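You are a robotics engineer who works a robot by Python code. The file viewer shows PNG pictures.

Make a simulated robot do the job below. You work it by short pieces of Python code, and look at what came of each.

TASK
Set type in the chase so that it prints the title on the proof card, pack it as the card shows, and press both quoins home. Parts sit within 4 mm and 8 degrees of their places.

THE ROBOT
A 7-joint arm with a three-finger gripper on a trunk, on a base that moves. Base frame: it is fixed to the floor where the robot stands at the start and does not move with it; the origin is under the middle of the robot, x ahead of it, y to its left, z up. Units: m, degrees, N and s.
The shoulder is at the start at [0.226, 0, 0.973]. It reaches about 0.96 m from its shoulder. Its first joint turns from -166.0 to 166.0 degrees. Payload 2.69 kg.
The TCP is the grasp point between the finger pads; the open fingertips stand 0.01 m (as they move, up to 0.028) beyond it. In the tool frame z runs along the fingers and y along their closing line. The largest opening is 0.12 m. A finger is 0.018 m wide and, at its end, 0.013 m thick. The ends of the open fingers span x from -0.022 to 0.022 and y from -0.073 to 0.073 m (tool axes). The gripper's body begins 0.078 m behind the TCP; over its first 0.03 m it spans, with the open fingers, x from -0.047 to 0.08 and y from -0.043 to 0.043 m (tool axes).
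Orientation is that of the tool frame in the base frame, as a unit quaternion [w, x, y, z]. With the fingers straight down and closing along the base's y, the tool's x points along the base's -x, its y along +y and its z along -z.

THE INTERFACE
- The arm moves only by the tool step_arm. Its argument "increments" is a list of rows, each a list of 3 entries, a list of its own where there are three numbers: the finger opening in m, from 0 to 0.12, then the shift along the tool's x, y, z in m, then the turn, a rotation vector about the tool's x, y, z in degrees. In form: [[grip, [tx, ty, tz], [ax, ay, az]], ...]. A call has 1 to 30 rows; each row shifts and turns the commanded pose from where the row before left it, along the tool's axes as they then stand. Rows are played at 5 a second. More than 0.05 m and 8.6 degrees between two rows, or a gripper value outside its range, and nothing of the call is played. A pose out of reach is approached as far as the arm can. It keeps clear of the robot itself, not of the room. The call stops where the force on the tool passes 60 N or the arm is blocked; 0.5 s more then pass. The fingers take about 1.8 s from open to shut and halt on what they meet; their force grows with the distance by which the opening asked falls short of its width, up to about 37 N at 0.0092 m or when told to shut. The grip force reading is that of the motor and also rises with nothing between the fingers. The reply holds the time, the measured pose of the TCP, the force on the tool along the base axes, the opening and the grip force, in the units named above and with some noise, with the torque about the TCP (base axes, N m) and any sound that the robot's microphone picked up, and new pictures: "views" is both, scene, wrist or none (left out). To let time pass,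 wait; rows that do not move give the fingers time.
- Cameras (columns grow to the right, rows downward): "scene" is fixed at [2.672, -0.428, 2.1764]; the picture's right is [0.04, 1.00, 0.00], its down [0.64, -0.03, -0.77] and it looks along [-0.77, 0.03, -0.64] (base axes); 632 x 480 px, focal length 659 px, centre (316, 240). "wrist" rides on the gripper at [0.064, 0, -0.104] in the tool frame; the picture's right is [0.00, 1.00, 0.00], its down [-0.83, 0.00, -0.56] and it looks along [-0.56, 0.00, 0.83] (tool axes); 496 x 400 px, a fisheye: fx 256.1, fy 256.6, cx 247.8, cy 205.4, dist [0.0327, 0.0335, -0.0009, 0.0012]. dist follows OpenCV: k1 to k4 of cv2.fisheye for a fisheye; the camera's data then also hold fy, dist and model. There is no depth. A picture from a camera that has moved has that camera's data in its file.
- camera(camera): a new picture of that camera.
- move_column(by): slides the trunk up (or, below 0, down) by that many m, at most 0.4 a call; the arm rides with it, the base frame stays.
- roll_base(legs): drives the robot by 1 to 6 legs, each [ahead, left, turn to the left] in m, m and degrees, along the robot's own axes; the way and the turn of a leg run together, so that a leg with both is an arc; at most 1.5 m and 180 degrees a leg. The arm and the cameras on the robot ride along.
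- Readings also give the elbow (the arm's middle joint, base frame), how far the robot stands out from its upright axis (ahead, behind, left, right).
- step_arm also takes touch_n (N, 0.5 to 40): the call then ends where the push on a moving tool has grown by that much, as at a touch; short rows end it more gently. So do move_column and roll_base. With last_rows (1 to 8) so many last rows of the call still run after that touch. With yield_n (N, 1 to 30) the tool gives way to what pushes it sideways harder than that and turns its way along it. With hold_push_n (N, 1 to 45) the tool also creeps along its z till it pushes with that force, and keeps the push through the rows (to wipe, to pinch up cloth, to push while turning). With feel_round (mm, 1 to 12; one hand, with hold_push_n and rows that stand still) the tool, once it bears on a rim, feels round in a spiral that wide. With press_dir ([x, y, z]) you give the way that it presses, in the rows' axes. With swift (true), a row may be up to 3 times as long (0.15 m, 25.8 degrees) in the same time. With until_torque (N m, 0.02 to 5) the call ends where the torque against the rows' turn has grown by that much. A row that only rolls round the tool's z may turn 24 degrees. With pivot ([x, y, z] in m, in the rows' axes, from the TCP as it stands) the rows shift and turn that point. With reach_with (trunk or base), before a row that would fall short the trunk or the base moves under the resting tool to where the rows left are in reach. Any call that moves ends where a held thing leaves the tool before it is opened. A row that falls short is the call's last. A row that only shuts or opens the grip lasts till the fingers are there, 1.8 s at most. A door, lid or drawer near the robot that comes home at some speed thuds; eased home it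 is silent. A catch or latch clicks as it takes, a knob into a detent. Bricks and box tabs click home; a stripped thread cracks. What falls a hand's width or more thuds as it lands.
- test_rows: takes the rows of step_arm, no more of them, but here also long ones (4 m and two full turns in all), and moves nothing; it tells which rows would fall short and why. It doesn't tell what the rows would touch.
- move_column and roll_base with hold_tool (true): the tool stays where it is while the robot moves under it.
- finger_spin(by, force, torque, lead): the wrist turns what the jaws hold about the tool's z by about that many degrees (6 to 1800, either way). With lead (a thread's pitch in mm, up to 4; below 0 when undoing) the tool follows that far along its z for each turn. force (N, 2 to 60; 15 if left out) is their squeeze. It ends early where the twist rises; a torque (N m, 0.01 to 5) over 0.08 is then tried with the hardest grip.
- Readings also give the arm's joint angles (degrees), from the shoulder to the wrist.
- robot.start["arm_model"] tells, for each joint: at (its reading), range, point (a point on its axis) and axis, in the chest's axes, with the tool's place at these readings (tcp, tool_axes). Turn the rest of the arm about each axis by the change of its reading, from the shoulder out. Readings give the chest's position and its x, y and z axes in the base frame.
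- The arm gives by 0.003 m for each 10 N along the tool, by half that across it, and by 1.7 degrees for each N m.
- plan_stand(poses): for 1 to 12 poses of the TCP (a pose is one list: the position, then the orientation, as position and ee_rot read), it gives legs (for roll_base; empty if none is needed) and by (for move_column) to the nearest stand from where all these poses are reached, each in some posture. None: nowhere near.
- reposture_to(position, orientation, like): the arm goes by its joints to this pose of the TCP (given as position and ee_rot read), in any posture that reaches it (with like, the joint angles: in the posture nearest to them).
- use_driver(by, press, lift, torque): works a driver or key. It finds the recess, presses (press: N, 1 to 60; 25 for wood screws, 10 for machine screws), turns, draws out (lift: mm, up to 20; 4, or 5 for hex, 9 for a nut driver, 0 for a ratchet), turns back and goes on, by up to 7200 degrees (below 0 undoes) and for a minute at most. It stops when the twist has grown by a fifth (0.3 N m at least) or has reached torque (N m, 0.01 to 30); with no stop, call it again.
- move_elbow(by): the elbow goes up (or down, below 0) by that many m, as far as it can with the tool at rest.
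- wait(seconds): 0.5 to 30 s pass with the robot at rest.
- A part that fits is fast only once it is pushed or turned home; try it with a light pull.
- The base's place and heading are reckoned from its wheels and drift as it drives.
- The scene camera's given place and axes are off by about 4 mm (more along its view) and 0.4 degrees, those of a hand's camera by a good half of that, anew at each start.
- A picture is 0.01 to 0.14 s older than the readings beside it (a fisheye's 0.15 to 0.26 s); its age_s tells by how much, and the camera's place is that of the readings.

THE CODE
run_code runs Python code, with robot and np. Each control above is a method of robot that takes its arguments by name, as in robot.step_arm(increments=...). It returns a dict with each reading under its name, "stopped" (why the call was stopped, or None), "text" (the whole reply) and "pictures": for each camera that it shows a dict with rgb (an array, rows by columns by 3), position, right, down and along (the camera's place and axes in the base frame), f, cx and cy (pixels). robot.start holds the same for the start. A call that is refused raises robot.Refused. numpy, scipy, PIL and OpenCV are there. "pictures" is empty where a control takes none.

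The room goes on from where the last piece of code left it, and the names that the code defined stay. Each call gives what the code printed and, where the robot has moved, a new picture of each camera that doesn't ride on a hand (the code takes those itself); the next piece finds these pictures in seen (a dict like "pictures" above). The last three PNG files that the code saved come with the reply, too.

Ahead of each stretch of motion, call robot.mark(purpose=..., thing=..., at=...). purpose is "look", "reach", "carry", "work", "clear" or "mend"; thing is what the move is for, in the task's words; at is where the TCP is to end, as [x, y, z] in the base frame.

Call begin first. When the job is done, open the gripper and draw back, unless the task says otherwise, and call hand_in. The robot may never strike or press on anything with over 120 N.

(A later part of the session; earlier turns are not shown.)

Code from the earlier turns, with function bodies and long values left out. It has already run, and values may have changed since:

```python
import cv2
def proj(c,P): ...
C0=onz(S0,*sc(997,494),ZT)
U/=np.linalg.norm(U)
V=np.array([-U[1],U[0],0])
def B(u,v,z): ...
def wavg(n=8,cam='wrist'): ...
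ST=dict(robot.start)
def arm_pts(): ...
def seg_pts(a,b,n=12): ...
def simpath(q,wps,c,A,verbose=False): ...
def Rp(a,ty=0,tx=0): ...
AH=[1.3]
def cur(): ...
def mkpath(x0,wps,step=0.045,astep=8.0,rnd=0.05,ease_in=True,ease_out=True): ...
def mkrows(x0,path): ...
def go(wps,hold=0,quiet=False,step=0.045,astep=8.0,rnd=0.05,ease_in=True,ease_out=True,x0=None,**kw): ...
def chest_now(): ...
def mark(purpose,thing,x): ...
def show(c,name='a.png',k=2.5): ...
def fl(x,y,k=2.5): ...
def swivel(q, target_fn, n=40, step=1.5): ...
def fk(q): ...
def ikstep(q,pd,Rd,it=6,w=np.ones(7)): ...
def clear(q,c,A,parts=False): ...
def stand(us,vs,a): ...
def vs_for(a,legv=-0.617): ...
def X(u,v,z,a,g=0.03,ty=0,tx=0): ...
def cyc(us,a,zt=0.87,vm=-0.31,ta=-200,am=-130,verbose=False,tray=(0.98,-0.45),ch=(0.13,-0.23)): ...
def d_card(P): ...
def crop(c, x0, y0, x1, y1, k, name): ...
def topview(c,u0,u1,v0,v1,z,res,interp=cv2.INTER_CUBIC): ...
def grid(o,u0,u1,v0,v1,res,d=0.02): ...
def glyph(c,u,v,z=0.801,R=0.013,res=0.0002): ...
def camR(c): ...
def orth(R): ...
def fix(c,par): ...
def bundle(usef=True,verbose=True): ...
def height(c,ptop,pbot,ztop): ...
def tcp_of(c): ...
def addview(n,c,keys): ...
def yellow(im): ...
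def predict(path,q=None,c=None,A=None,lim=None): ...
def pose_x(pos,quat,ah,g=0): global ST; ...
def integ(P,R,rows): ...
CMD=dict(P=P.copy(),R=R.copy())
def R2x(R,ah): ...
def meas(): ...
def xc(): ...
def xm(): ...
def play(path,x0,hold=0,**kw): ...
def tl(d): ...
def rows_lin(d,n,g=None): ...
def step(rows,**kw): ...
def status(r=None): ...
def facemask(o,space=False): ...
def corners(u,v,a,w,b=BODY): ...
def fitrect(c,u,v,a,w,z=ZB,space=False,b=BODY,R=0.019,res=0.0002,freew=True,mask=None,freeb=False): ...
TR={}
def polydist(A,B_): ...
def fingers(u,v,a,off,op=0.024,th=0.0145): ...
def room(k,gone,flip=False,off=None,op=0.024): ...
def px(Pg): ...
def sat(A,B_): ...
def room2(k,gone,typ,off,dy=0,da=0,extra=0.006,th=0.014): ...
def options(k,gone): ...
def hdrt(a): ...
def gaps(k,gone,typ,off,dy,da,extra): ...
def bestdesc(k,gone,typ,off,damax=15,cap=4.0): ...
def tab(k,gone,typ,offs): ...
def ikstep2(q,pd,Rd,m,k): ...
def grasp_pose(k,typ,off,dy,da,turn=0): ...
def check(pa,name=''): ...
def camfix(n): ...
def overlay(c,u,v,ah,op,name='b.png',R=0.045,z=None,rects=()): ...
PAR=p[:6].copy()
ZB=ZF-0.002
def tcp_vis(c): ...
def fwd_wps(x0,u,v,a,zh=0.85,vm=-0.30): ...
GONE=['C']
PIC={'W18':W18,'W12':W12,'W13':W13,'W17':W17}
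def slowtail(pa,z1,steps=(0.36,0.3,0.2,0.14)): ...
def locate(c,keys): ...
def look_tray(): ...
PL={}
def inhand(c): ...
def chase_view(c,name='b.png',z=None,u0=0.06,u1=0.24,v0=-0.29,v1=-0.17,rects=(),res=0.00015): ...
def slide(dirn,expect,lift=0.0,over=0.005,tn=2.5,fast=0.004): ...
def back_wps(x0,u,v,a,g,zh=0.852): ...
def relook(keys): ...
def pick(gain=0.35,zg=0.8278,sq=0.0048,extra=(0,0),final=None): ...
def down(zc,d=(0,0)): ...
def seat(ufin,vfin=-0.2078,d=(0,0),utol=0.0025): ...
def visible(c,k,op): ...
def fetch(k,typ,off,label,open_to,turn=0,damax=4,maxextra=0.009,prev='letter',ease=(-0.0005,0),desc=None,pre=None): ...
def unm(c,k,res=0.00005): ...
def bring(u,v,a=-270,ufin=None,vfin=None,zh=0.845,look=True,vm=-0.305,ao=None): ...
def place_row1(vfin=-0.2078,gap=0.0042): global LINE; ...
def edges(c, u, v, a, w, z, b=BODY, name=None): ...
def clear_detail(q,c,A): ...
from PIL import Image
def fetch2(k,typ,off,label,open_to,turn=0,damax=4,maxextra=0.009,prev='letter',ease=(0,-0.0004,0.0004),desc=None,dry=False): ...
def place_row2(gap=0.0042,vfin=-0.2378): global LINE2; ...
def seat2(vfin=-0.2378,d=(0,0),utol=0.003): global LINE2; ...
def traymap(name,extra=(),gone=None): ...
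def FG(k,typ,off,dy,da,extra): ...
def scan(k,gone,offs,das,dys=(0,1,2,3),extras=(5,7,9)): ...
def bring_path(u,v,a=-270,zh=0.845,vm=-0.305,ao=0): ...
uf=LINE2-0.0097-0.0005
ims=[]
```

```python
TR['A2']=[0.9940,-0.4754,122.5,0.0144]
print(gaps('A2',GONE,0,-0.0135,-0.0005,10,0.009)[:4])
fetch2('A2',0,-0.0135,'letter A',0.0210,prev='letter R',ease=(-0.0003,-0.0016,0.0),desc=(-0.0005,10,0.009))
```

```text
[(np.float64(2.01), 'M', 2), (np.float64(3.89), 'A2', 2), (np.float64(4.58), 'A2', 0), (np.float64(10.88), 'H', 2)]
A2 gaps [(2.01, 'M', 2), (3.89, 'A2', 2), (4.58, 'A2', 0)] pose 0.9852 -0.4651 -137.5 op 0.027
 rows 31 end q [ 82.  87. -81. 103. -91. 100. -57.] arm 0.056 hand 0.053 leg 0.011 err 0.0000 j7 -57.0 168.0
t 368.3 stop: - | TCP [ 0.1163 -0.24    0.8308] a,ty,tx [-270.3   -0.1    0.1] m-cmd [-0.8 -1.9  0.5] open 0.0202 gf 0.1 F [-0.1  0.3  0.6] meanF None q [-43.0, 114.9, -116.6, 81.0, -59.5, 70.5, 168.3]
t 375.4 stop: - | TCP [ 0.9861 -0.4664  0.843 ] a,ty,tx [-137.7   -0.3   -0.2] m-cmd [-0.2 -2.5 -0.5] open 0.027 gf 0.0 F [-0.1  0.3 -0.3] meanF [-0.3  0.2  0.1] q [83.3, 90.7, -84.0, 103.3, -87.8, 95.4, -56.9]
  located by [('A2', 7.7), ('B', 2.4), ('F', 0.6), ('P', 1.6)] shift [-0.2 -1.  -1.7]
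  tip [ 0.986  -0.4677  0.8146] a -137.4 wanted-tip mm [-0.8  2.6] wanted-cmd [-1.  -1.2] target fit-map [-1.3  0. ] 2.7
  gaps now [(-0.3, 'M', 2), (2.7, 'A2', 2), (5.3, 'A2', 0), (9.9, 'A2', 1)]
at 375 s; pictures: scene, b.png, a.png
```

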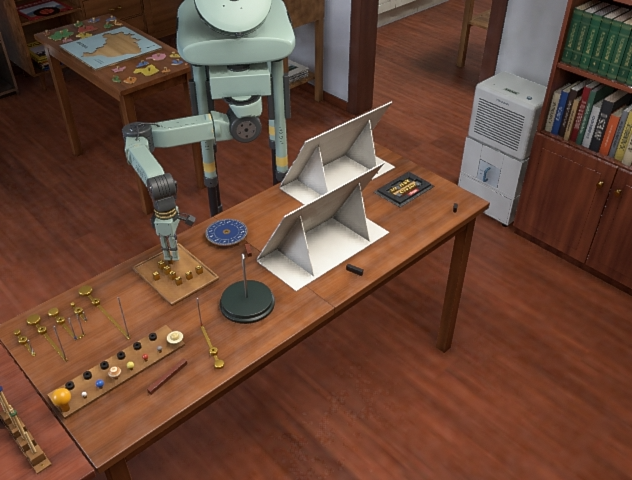

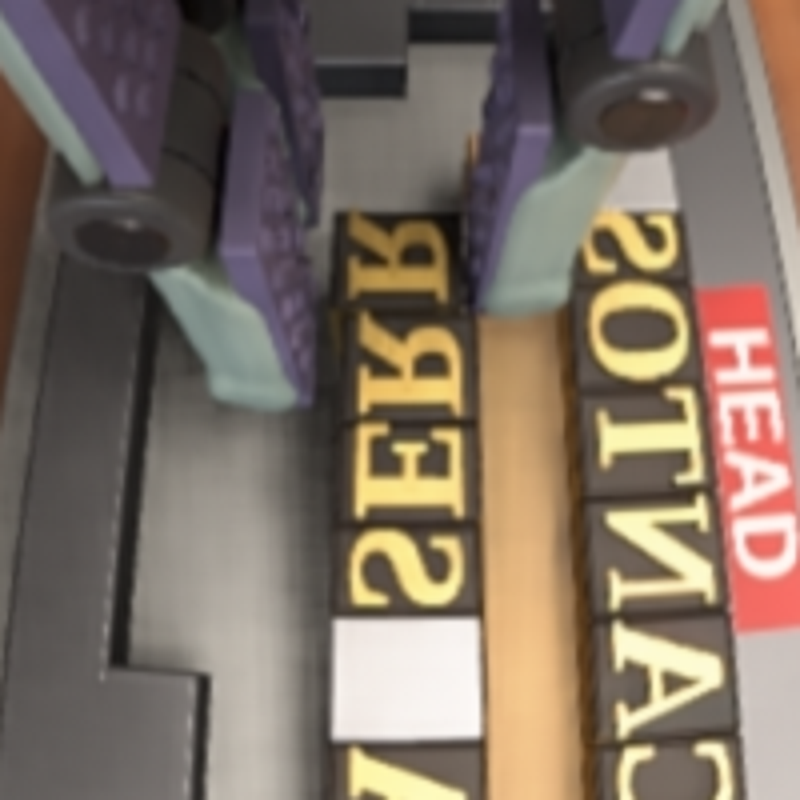

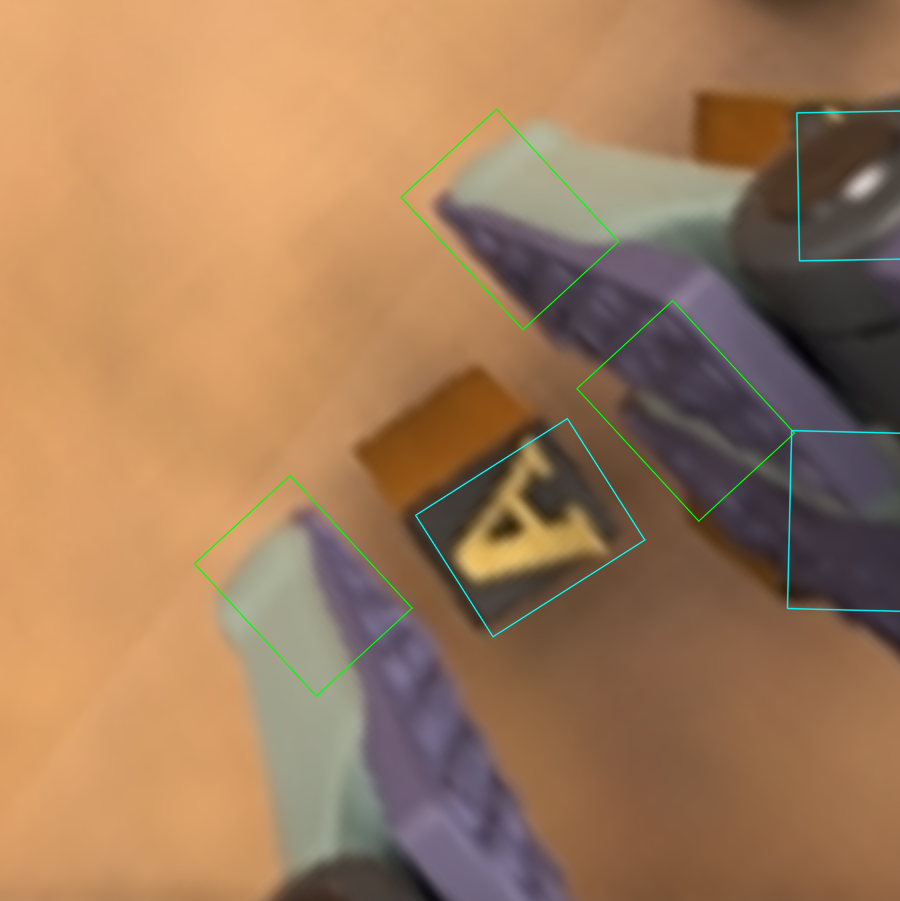

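```python
c=fix(wavg(16),PAR); Pv,Rv=tcp_vis(c); tip=Pv+Rv[:,2]*0.028; ah=R2x(Rv,PL['a'])[0]
out,o=fitrect(c,*TR['A2'],z=ZB,freew=False); print('raw tip',tip,ah,'A2',np.round(out,4))
overlay(c,tip[0],tip[1],ah,ST['opening'],name='b.png',R=0.07,rects=[TR[j] for j in TR if j not in GONE])
relook(['B','F','P']); out2,o=fitrect(PL['cam'],*TR['A2'],z=ZB,freew=False); print(np.round(out2,4))
```

```text
raw tip [ 0.986  -0.4663  0.816 ] -137.4952004293633 A2 [  0.9931  -0.4745 124.9933   0.0144   0.018 ]
  located by [('B', 1.1), ('F', 0.6), ('P', 0.4)] shift [-0.8 -1.6 -0.3]
  tip [ 0.9853 -0.4682  0.8159] a -137.4 wanted-tip mm [-0.   3.1]
  gaps now [(0.4, 'M', 2), (1.9, 'A2', 2), (6.2, 'A2', 0), (9.9, 'A2', 1), (12.9, 'H', 2)]
[  0.9924  -0.4763 125.1224   0.0144   0.018 ]
at 375 s; pictures: b.png, a.png
```

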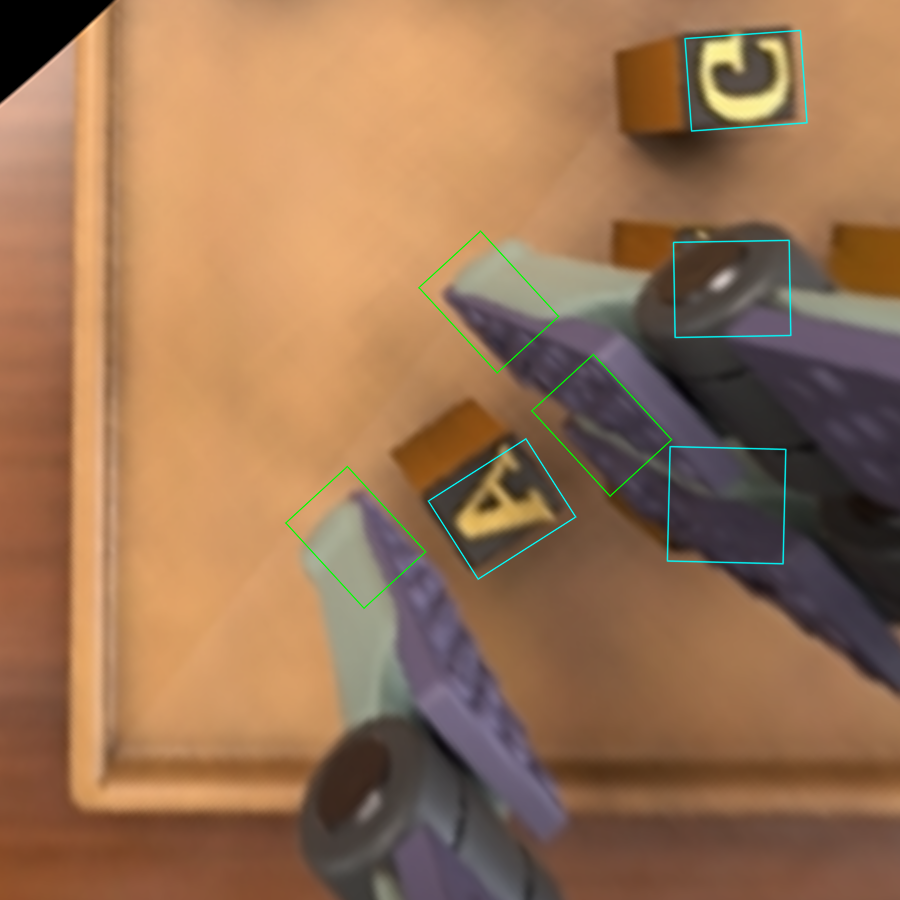

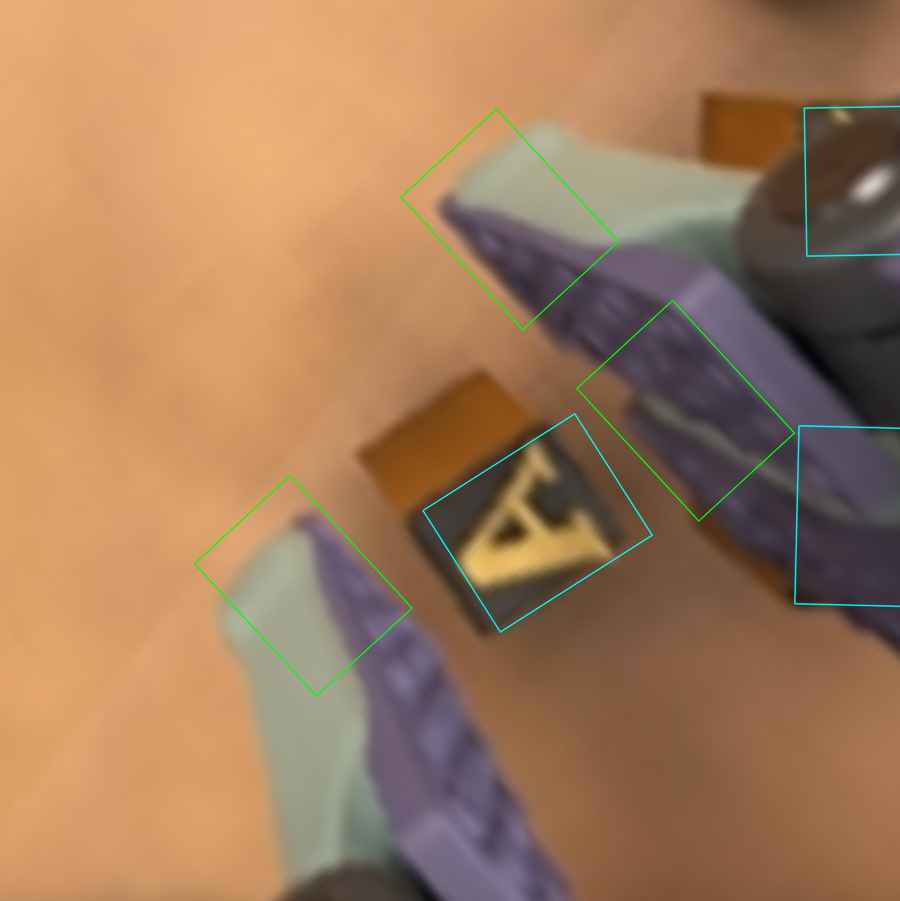

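```python
A2=np.array([0.9927,-0.4747]); hd,rt=hdrt(125); ofs=CMD['P'][:2]-tip[:2]; print(ofs)
x0=xc(); p0=np.array([0.9835,-0.4648])+ofs
d=p0-x0[:2]
r=step(rows_lin([d[0],d[1],-0.0015],2)+rows_lin([0,0,-0.0055],3)+rows_lin([0,0,0.8240-(x0[2]-0.007)],3),touch_n=2.5); status(r)
if r['stopped'] is None:
    W=lambda dy,off,z,a,g:X(*(A2+ofs+dy*hd-off*rt),z,a,g)
    x0=xc()
    pa=np.array([W(0.001,-0.0133,0.824,-141.5,0.027),W(0.003,-0.013,0.824,-145,0.027),W(0.0065,-0.013,0.824,-145,0.024),W(0.010,-0.013,0.824,-145,0.024),W(0.013,-0.013,0.824,-145,0.024),W(0.013,-0.013,0.824,-145,0.024),
      W(0.0105,-0.012,0.8245,-145,0.024),W(0.0098,-0.008,0.827,-145,0.024),W(0.0098,-0.004,0.8293,-145,0.024),W(0.0098,-0.001,0.8293,-145,0.024),W(0.0098,0.001,0.8293,-145,0.024)])
    r=play(pa,x0,hold=1,touch_n=3); status(r)
c=fix(wavg(12),PAR); Pv,Rv=tcp_vis(c); tip=Pv+Rv[:,2]*0.028; ah=R2x(Rv,PL['a'])[0]
out,o=fitrect(c,*(A2+0.01*hd),125,0.0144,z=ZB,freew=False); print('raw tip',tip,ah,'A2',np.round(out,4),'off',(np.array(out[:2])-tip[:2])@rt,'dy',(tip[:2]-np.array(out[:2]))@hd)
overlay(c,tip[0],tip[1],ah,ST['opening'],name='a.png',rects=[list(out[:4]),TR['M']])
```

```text
[0.0003 0.0024]
t 377.4 stop: - | TCP [ 0.9825 -0.4672  0.8238] a,ty,tx [-137.7   -0.3   -0.2] m-cmd [-1.3 -4.8 -0.2] open 0.027 gf 0.0 F [0.  0.6 0.4] meanF None q [83.6, 89.4, -85.8, 104.1, -89.5, 94.0, -56.5]
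t 380.2 stop: - | TCP [ 0.986  -0.4839  0.8286] a,ty,tx [-144.9   -0.2   -0.2] m-cmd [ 0.5 -5.2 -0.7] open 0.024 gf 0.2 F [0.1 0.3 0.4] meanF None q [86.0, 89.9, -85.4, 105.1, -88.9, 94.2, -50.6]
raw tip [ 0.986  -0.4833  0.8003] -144.7805523382201 A2 [  0.9843  -0.4812 123.924    0.0144   0.018 ] off 0.0026996626013721372 dy -0.00010942984084663421
at 380 s; pictures: scene, a.png
```

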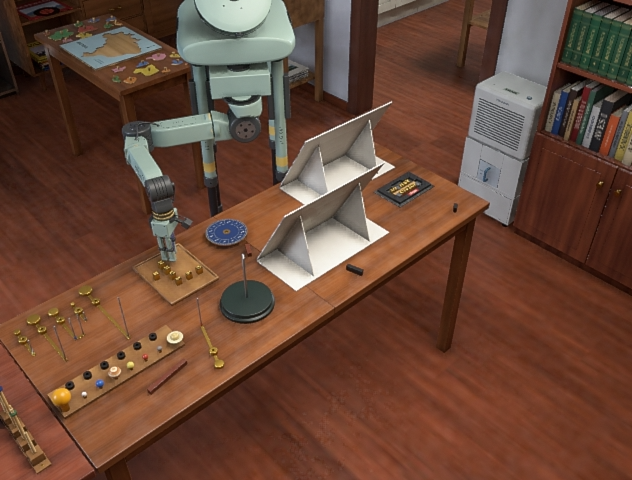

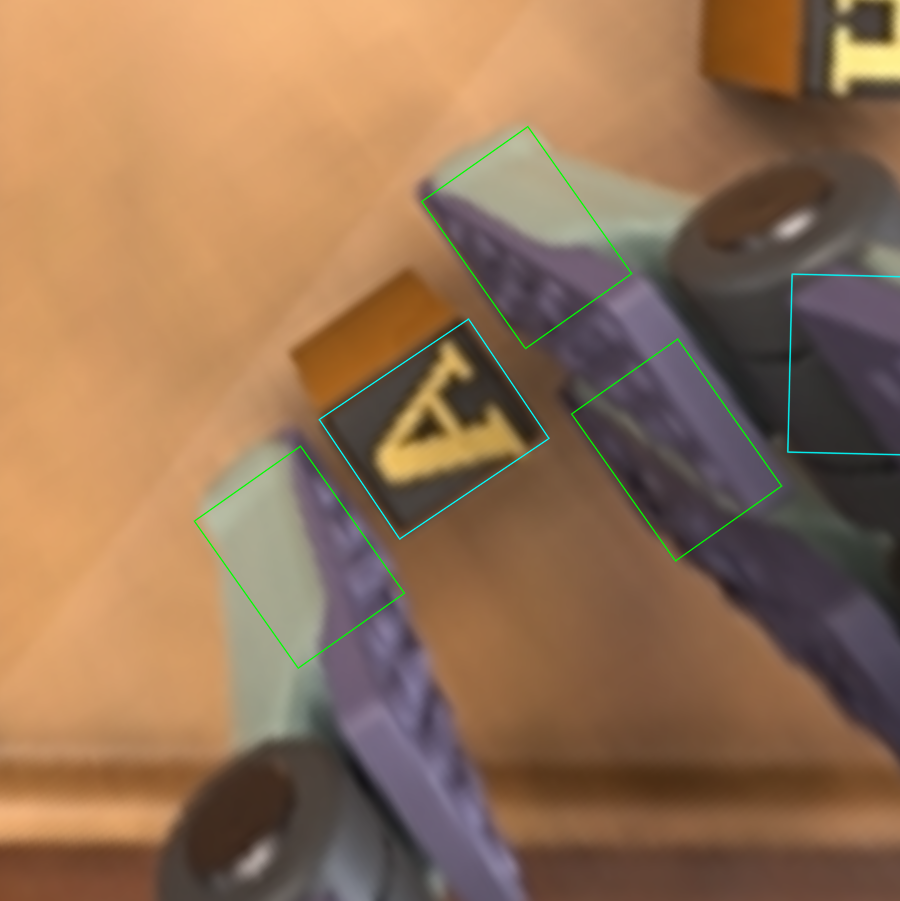

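```python
x0=xc(); x1=x0.copy(); x1[:2]+=0.001*rt; x1[3]-=1; x1[2]+=0.0003
r=step(mkrows(x0,np.array([x1]))+[[0.0132,[0,0,0],[0,0,0]]]*2); AH[0]=x1[3]; status(r); PL['zg']=meas()[0][2]; GONE.append('A2'); PL['off']=0.0017
c=wavg(12); PIC['held_A2']=c; inhand(c)
CMD['P'][1]-=0.003
for ao in(-3,-4,-5,-6,-7):
    pa=bring_path(0.0985,-0.2435,ao=ao); o=predict(np.vstack([pa,X(0.0985,-0.2435,0.830,-270),X(0.104,-0.238,0.83,-270),X(0.104,-0.238,0.88,-270)]))
    print(ao,'arm',o[:,-4].min().round(3),'err',o[:,-1].max().round(4),np.argmax(o[:,-1]),len(o),o[-4:,-4].round(3),o[-2,:7].round())
```

```text
t 381.1 stop: - | TCP [ 0.9841 -0.483   0.8288] a,ty,tx [-145.9   -0.3   -0.2] m-cmd [-0.8 -5.1 -0.8] open 0.0178 gf 16.5 F [ 0.1 -0.3  0.1] meanF [-0.  -0.2  0.5] q [86.0, 89.9, -85.4, 105.2, -88.9, 94.2, -49.5]
  near face at x = 8.8 mm
-3 arm 0.045 err 0.0002 31 34 [0.049 0.045 0.045 0.06 ] [ -44.  111. -113.   78.  -63.   73.  169.]
-4 arm 0.046 err 0.0002 31 34 [0.051 0.046 0.047 0.062] [ -44.  112. -114.   78.  -63.   73.  169.]
-5 arm 0.048 err 0.0002 31 34 [0.054 0.048 0.048 0.063] [ -44.  112. -114.   78.  -62.   73.  169.]
-6 arm 0.049 err 0.0025 23 34 [0.056 0.049 0.049 0.064] [ -44.  112. -115.   78.  -62.   73.  168.]
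-7 arm 0.051 err 0.0027 23 34 [0.059 0.051 0.051 0.065] [ -45.  113. -115.   78.  -61.   72.  168.]
at 381 s; pictures: scene, b.png
```

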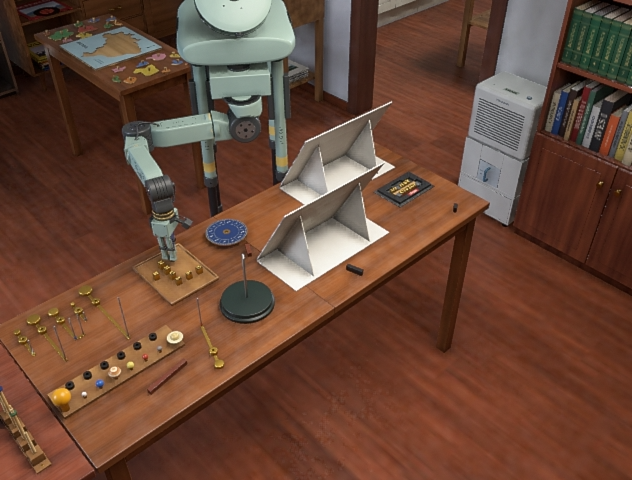

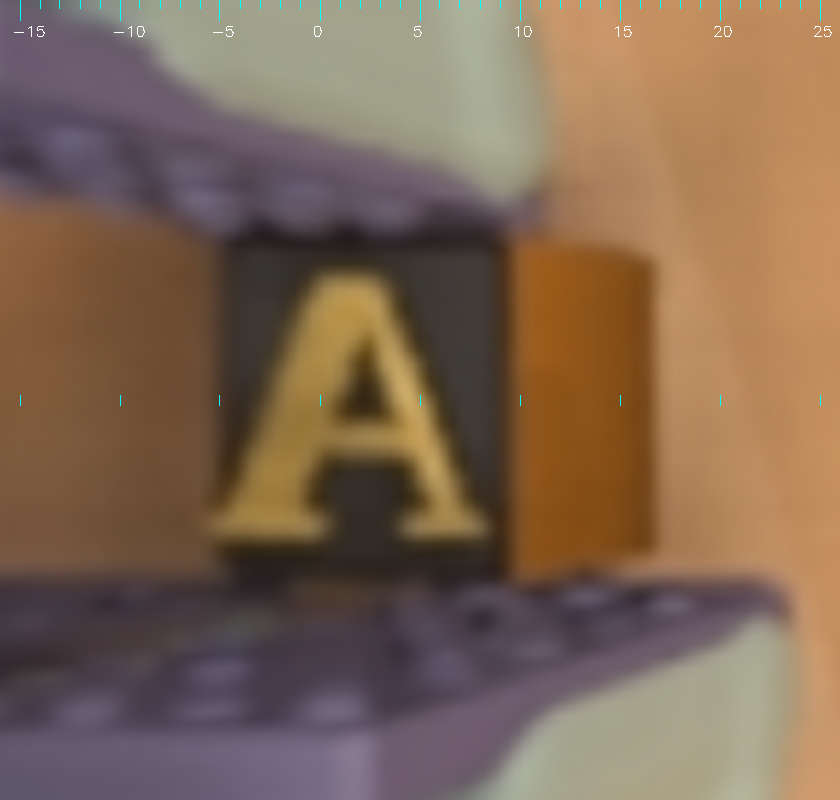

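```python
PL['xr']=0.0095; LINE2=0.1135
uf=LINE2-0.0098-0.0005; PL['uf']=uf
if bring(0.0985,-0.2435,ufin=uf,vfin=-0.238,look=False,ao=-5):
    c=wavg(12); PIC['over_A2']=c; chase_view(c,'b.png',rects=[(CMD['P'][0]+0.0025,CMD['P'][1],0,0.0144)],u0=0.04,u1=0.22); print('arm clear',round(clear(np.array(ST['joint angles']),*chest_now(),True)[0],3))
```

```text
rows 33 end q [ -44.  112. -114.   78.  -62.   73.  169.] arm 0.047 hand 0.050 leg 0.004 err 0.0001 j7 -49.0 172.0
t 388.1 stop: - | TCP [ 0.0976 -0.2411  0.8447] a,ty,tx [-270.1   -0.2    0.2] m-cmd [-0.9  2.4 -0.3] open 0.0178 gf 17.6 F [-0.1 -0.1 -0.4] meanF None q [-45.8, 114.7, -116.0, 77.4, -59.1, 72.7, 168.1]
arm clear 0.059
at 388 s; pictures: scene, b.png
```

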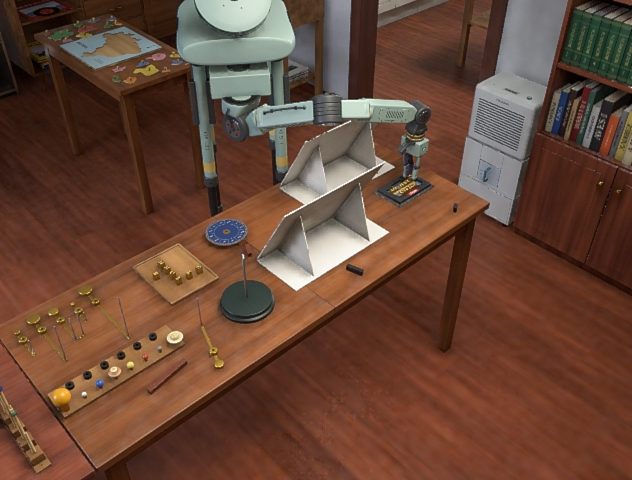

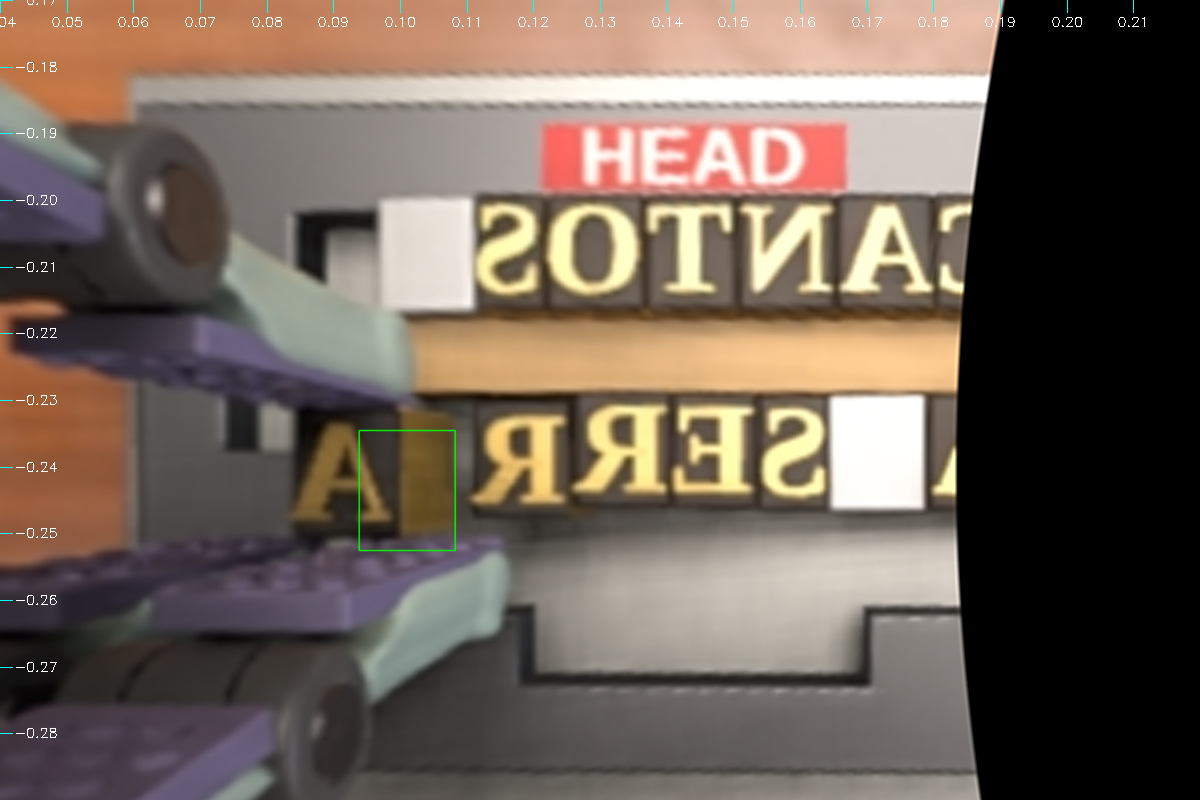

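```python
PL['uf']=0.1022
seat2(d=(0,-0.0012))
chase_view(PIC['seated_A2'],'a.png',u0=0.04,u1=0.22)
```

```text
t 390.1 stop: stopped in row 7: the force on the tool changed by as much a | TCP [ 0.0976 -0.2442  0.8303] a,ty,tx [-270.2   -0.2    0.2] m-cmd [-0.9  0.5  0. ] open 0.0178 gf 16.9 F [ 0.  -0.6 -0.1] meanF None q [-45.9, 113.8, -116.7, 78.4, -59.9, 71.2, 168.9]
t 392.1 stop: stopped in row 7: the force on the tool changed by as much a | TCP [ 0.1026 -0.243   0.8318] a,ty,tx [-270.1   -0.1    0.2] m-cmd [0.  1.7 0.8] open 0.0178 gf 17.2 F [-0.8 -0.3 -0.3] meanF None q [-45.0, 114.2, -116.5, 79.2, -59.8, 71.1, 168.8]
   u off by 0.4 mm
t 393.4 stop: stopped in row 4: the force on the tool changed by as much a | TCP [ 0.1029 -0.2378  0.8318] a,ty,tx [-270.1   -0.1    0.3] m-cmd [0.2 0.  0.8] open 0.0178 gf 17.4 F [-1.6  1.2 -0.6] meanF None q [-45.1, 113.8, -116.6, 78.2, -59.9, 71.4, 168.0]
   v off by 0.0 mm
LINE2 0.099 by touch 0.09853434931997365
arm clear 0.055
at 393 s; pictures: scene, a.png
```

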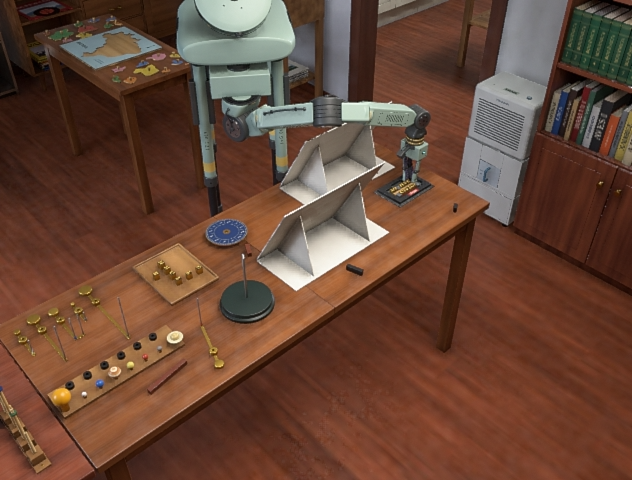

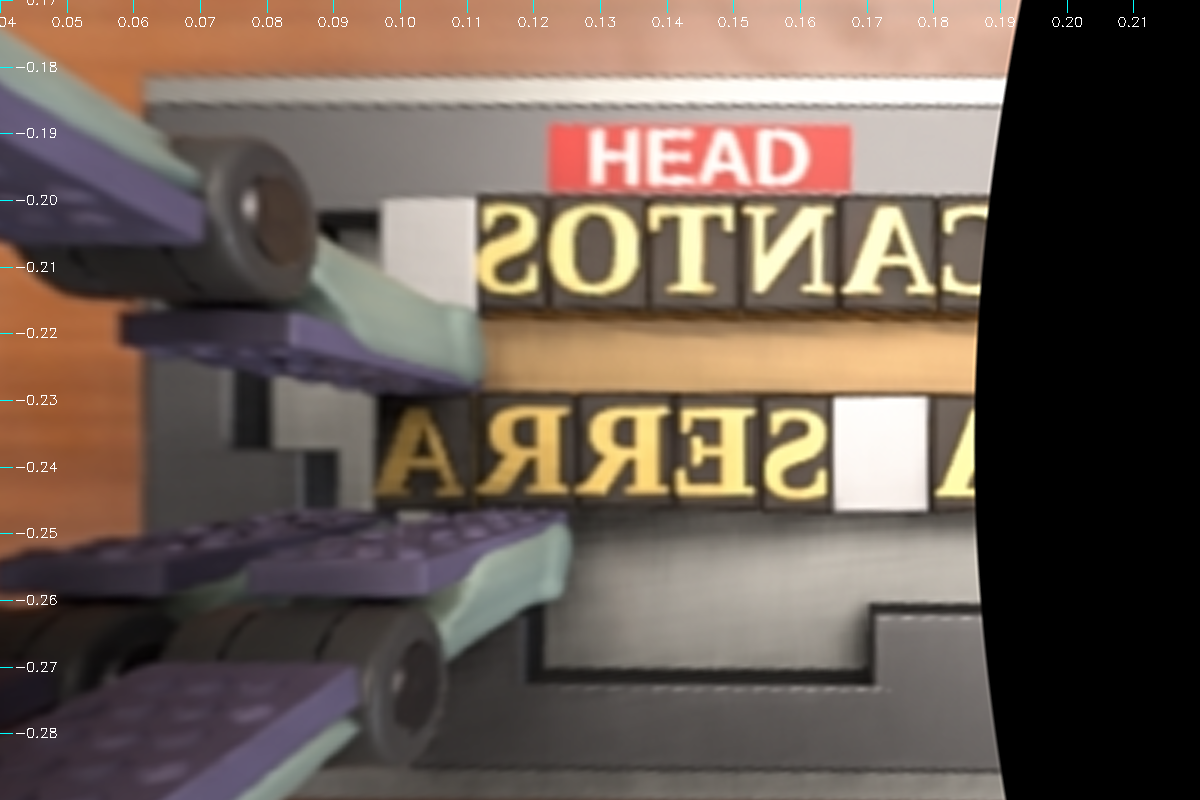

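```python
s=wavg(16,'scene'); PIC['scene_393']=s
u0,u1,v0,v1,res=0.72,0.90,-0.42,-0.26,0.0005
ims=[grid(topview(s,u0,u1,v0,v1,0.797,res),u0,u1,v0,v1,res,0.02)]; names=['scene']
for n,c in PIC.items():
    if n.startswith('scene') or 'rgb' not in c: continue
    cf=fix(c,PAR) if n not in('tray_R2',) else c
    P=B(0.797,-0.336,0.797); d=P-np.array(cf['position']); uv=proj(cf,P)
    if d@np.array(cf['along'])>0 and 10<uv[0]<486 and 10<uv[1]<315:
        print(n,uv.round(),np.linalg.norm(d).round(3))
        o=grid(topview(cf,u0,u1,v0,v1,0.797,res),u0,u1,v0,v1,res,0.02); cv2.putText(o,n,(5,300),0,0.6,(255,255,255),1); ims.append(o); names.append(n)
ims=ims[:12]
while len(ims)%4: ims.append(ims[0]*0)
Image.fromarray(np.vstack([np.hstack(ims[i:i+4]) for i in range(0,len(ims),4)])).save('a.png')
```

```text
tray_N [473. 275.] 0.362
tray_O [353. 289.] 0.266
held_O [359. 303.] 0.259
tray_S1 [ 23. 130.] 0.219
tray_sA [246. 306.] 0.262
tray_R1 [ 77. 290.] 0.324
held_R1 [ 91. 314.] 0.321
at 393 s; pictures: a.png
```

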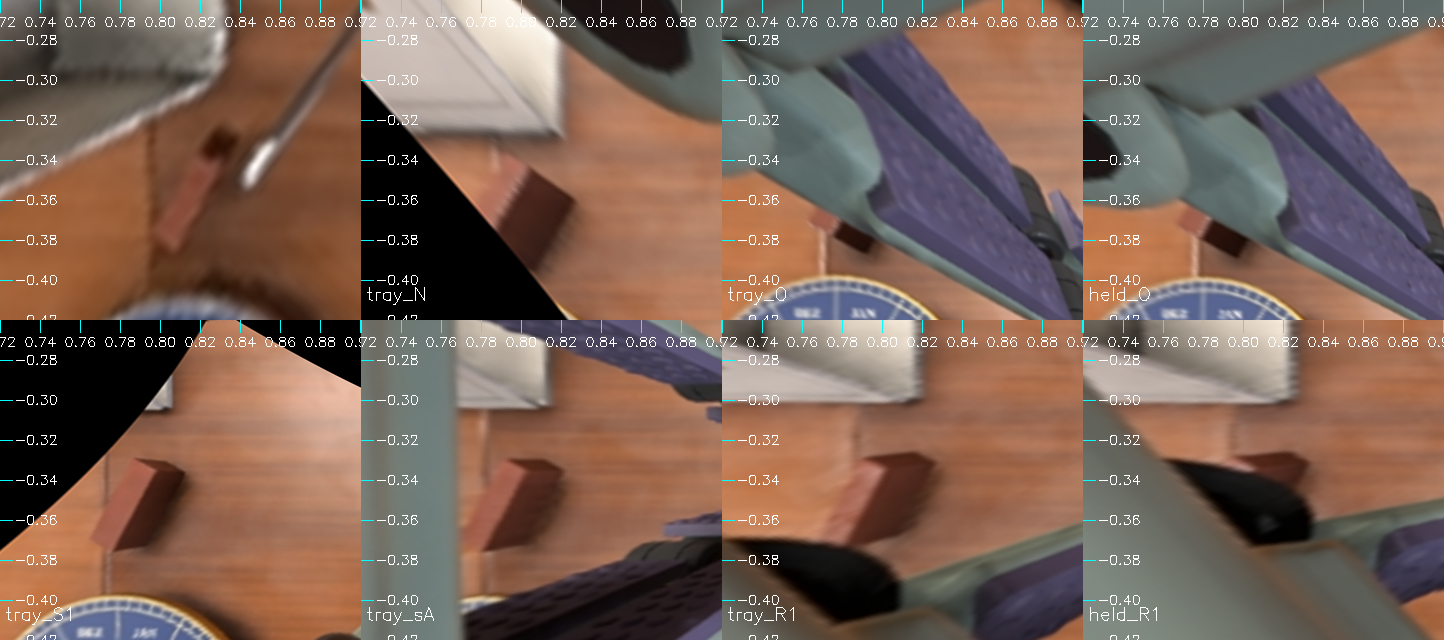

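```python
def release_lift(open_to,ease,prev):
    mark('clear',prev,X(*(CMD['P'][:2]),0.875,0)); r=step((rows_lin(ease,1) if any(ease) else [])+[[open_to,[0,0,0],[0,0,0]]]); status(r); return r
SS=[0.782,-0.352,-27.6]
hd,rt=hdrt(SS[2]); p=np.array(SS[:2])-0.0048*rt; a=SS[2]-270; op=0.062
ease=(-0.0003,-0.0015,-0.0003)
x0=xc(); x0[:3]+=ease; x0[6]=0.021
lift=[x0+np.r_[0,0,dz,0,0,0,0] for dz in(0.003,0.009)]
wp=[X(x0[0],x0[1],0.875,-270,0.021),X(0.29,-0.288,0.95,-270,0.04),X(0.52,-0.305,0.95,-275,op),X(p[0]-0.04,p[1]+0.004,0.905,a+4,op),X(p[0],p[1],0.862,a,op)]
pa=np.vstack([lift,slowtail(mkpath(lift[-1],wp,rnd=[0.02,0.07,0.12,0.04]),0.842)])
if check(np.vstack([pa,X(p[0],p[1],0.82,a)])):
    release_lift(0.021,ease,'letter A'); c=wavg(8); PIC['rel_A2']=c; crop(c,150,170,350,370,4,'b.png')
    mark('reach','side stick',X(p[0],p[1],0.82,0)); r=play(pa,xc(),hold=2); status(r)
    c=wavg(16); PIC['over_side']=c; show(c,'a.png',2)
```

```text
rows 26 end q [ 65.  93. -88. 123. -87.  90. 141.] arm 0.054 hand 0.042 leg 0.045 err 0.0001 j7 141.0 172.0
t 394.4 stop: - | TCP [ 0.1034 -0.2388  0.8321] a,ty,tx [-270.1    0.     0.2] m-cmd [1.  0.5 1.4] open 0.0203 gf 0.1 F [-0.9  0.1  0.2] meanF None q [-45.0, 113.9, -116.6, 78.5, -59.9, 71.2, 168.2]
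t 399.9 stop: - | TCP [ 0.7775 -0.3514  0.8406] a,ty,tx [-297.5    0.2    0. ] m-cmd [-0.2 -1.6 -1.4] open 0.0611 gf 0.2 F [ 0.1 -0.6 -0.9] meanF [ 0.1  0.1 -0. ] q [65.5, 92.6, -85.0, 123.2, -85.0, 92.6, 140.7]
at 400 s; pictures: scene, b.png, a.png
```

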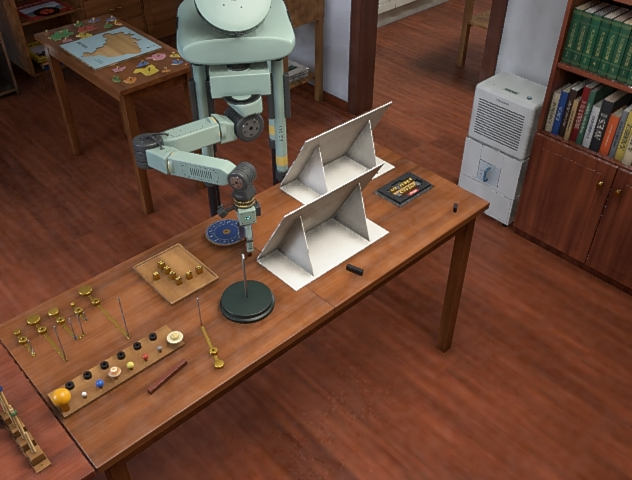

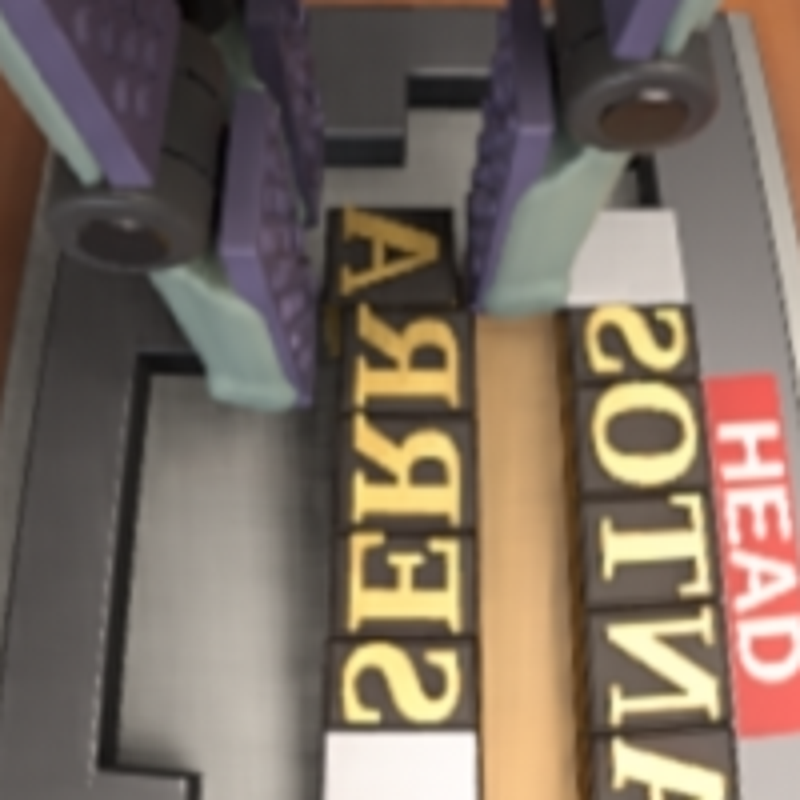

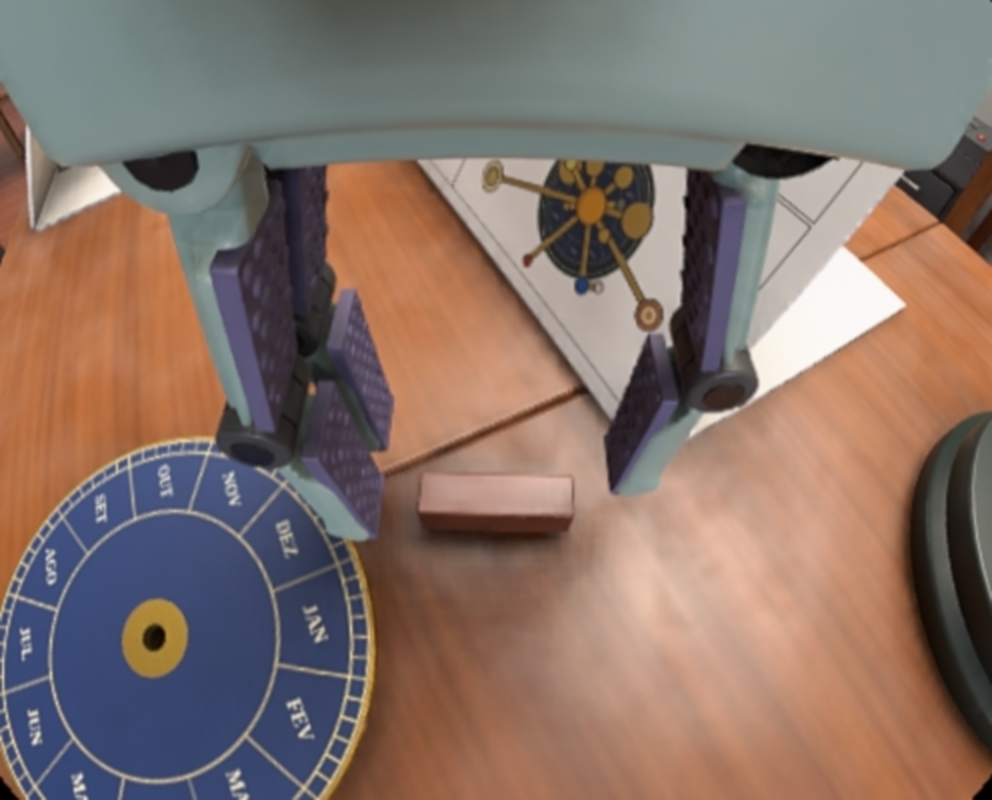

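```python
c=fix(PIC['over_side'],PAR); fS=crop(c,195,220,305,285,10,'a.png')
Pv,Rv=tcp_vis(c); print(Pv,R2x(Rv,-297.6))
def toolview(c,z,name,xr=(-0.03,0.03),yr=(-0.05,0.05),res=0.0001,d=0.005):
    # top view at height z in the hand's axes: right = tool x (camera side), up = toward single finger
    Pv,Rv=tcp_vis(c); a=R2x(Rv,AH[0])[0]; hd,rt=hdrt(a-90); p0=(Pv+Rv[:,2]*(Pv[2]-z))[:2]
    xs=np.arange(xr[0],xr[1],res); ys=np.arange(yr[1],yr[0],-res); XX,YY=np.meshgrid(xs,ys)
    uv_=p0+XX[...,None]*rt+YY[...,None]*hd; P=C0+uv_[...,:1]*U+uv_[...,1:]*V; P[...,2]=z
    uv=proj(c,P).astype(np.float32); o=cv2.remap(c['rgb'],uv[...,0],uv[...,1],cv2.INTER_CUBIC)
    for x in np.arange(np.ceil(xr[0]/0.001),xr[1]/0.001):
        i=int(round((x*1e-3-xr[0])/res)); big=round(x)%5==0; cv2.line(o,(i,0),(i,16 if big else 6),(0,255,255),1)
        if big: cv2.putText(o,str(int(x)),(i-8,32),0,0.45,(255,255,255),1)
    for y in np.arange(np.ceil(yr[0]/0.001),yr[1]/0.001):
        i=int(round((yr[1]-y*1e-3)/res)); big=round(y)%5==0; cv2.line(o,(0,i),(16 if big else 6,i),(0,255,255),1)
        if big: cv2.putText(o,str(int(y)),(20,i+4),0,0.45,(255,255,255),1)
    Image.fromarray(o).save(name); return p0,hd,rt
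print(toolview(c,0.7965,'b.png'))
```

```text
[ 0.7773 -0.3512  0.8407] [-297.3213    0.1609    0.0565]
(array([ 0.7772, -0.3511]), array([0.459 , 0.8884]), array([ 0.8884, -0.459 ]))
at 400 s; pictures: a.png, b.png
```

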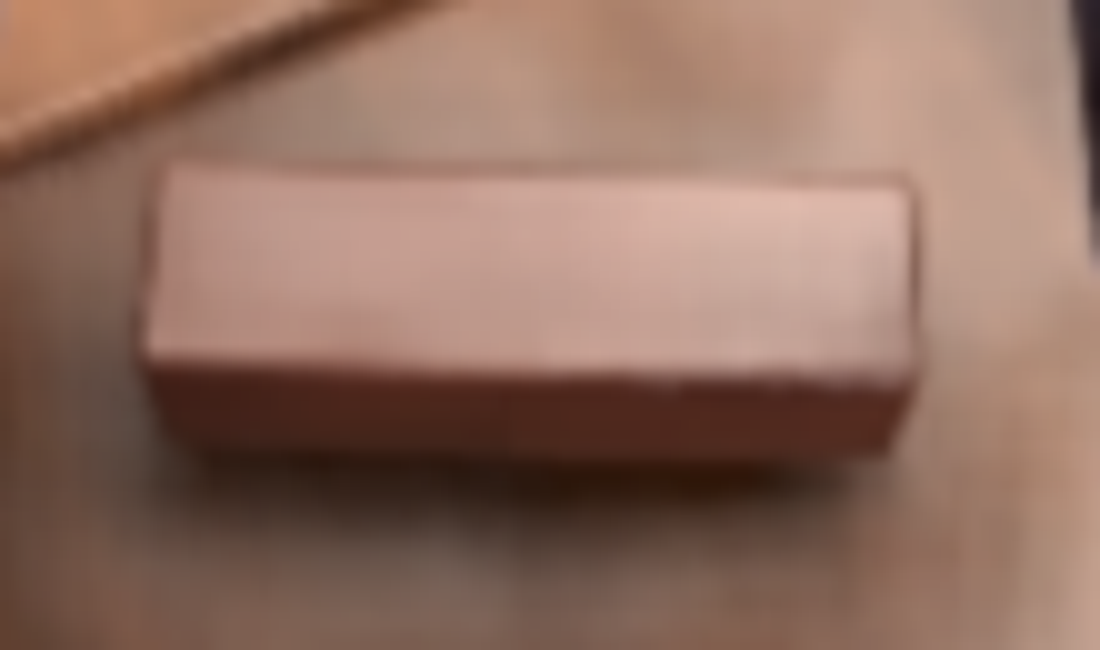

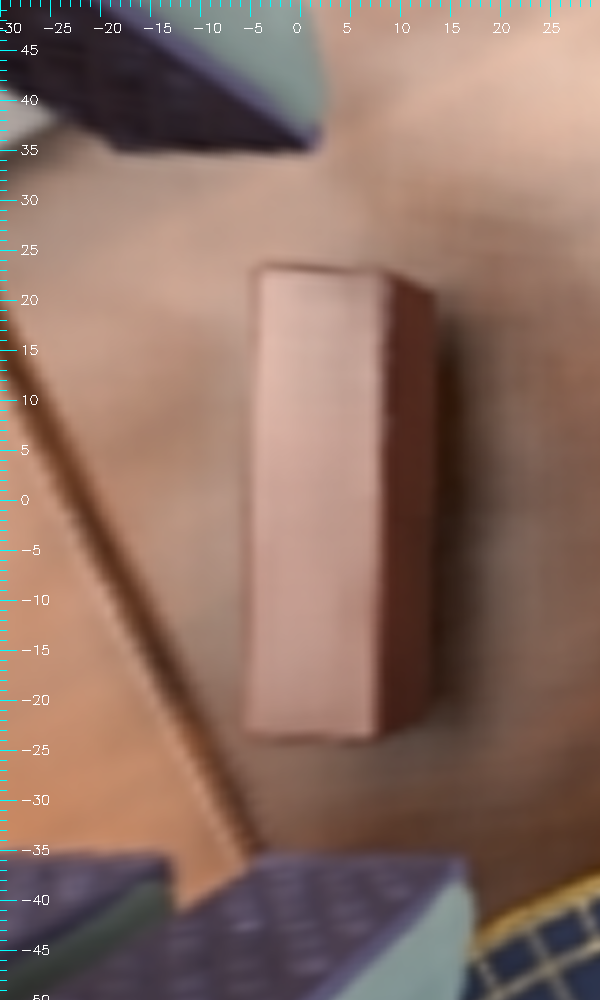

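```python
x0=xc(); p0,hd,rt=toolview(c,0.7965,'b.png')
x1=x0.copy(); x1[:2]+=-0.0032*rt-0.0003*hd; x1[3]-=1.1; x1[6]=0.057
zt=0.8190+0.0008
pa=np.array([np.r_[x1[:2],z,x1[3:]] for z in np.linspace(x0[2],zt,7)[1:]])
r=play(pa,x0,touch_n=2.5); status(r)
if r['stopped'] is None:
    r=step([[0.0425,[0,0,0],[0,0,0]]]*2); status(r); PL.update(k='side',zg=meas()[0][2],label='side stick')
c=fix(wavg(12),PAR); PIC['held_side']=c; toolview(c,0.7965,'b.png'); show(c,'a.png',2)
```

```text
t 401.5 stop: - | TCP [ 0.7741 -0.3513  0.8198] a,ty,tx [-298.7    0.1   -0. ] m-cmd [-0.7 -2.7 -0. ] open 0.0572 gf 0.0 F [-0.   0.6  0.2] meanF None q [65.3, 91.3, -87.7, 123.5, -87.5, 91.0, 142.3]
t 402.5 stop: - | TCP [ 0.774  -0.3514  0.82  ] a,ty,tx [-298.7    0.1   -0.1] m-cmd [-0.8 -2.8  0.2] open 0.0484 gf 19.5 F [-0.3  0.6  0.4] meanF [-0.1 -0.3  0.1] q [65.2, 91.3, -87.7, 123.5, -87.4, 91.0, 142.3]
at 403 s; pictures: scene, b.png, a.png
```

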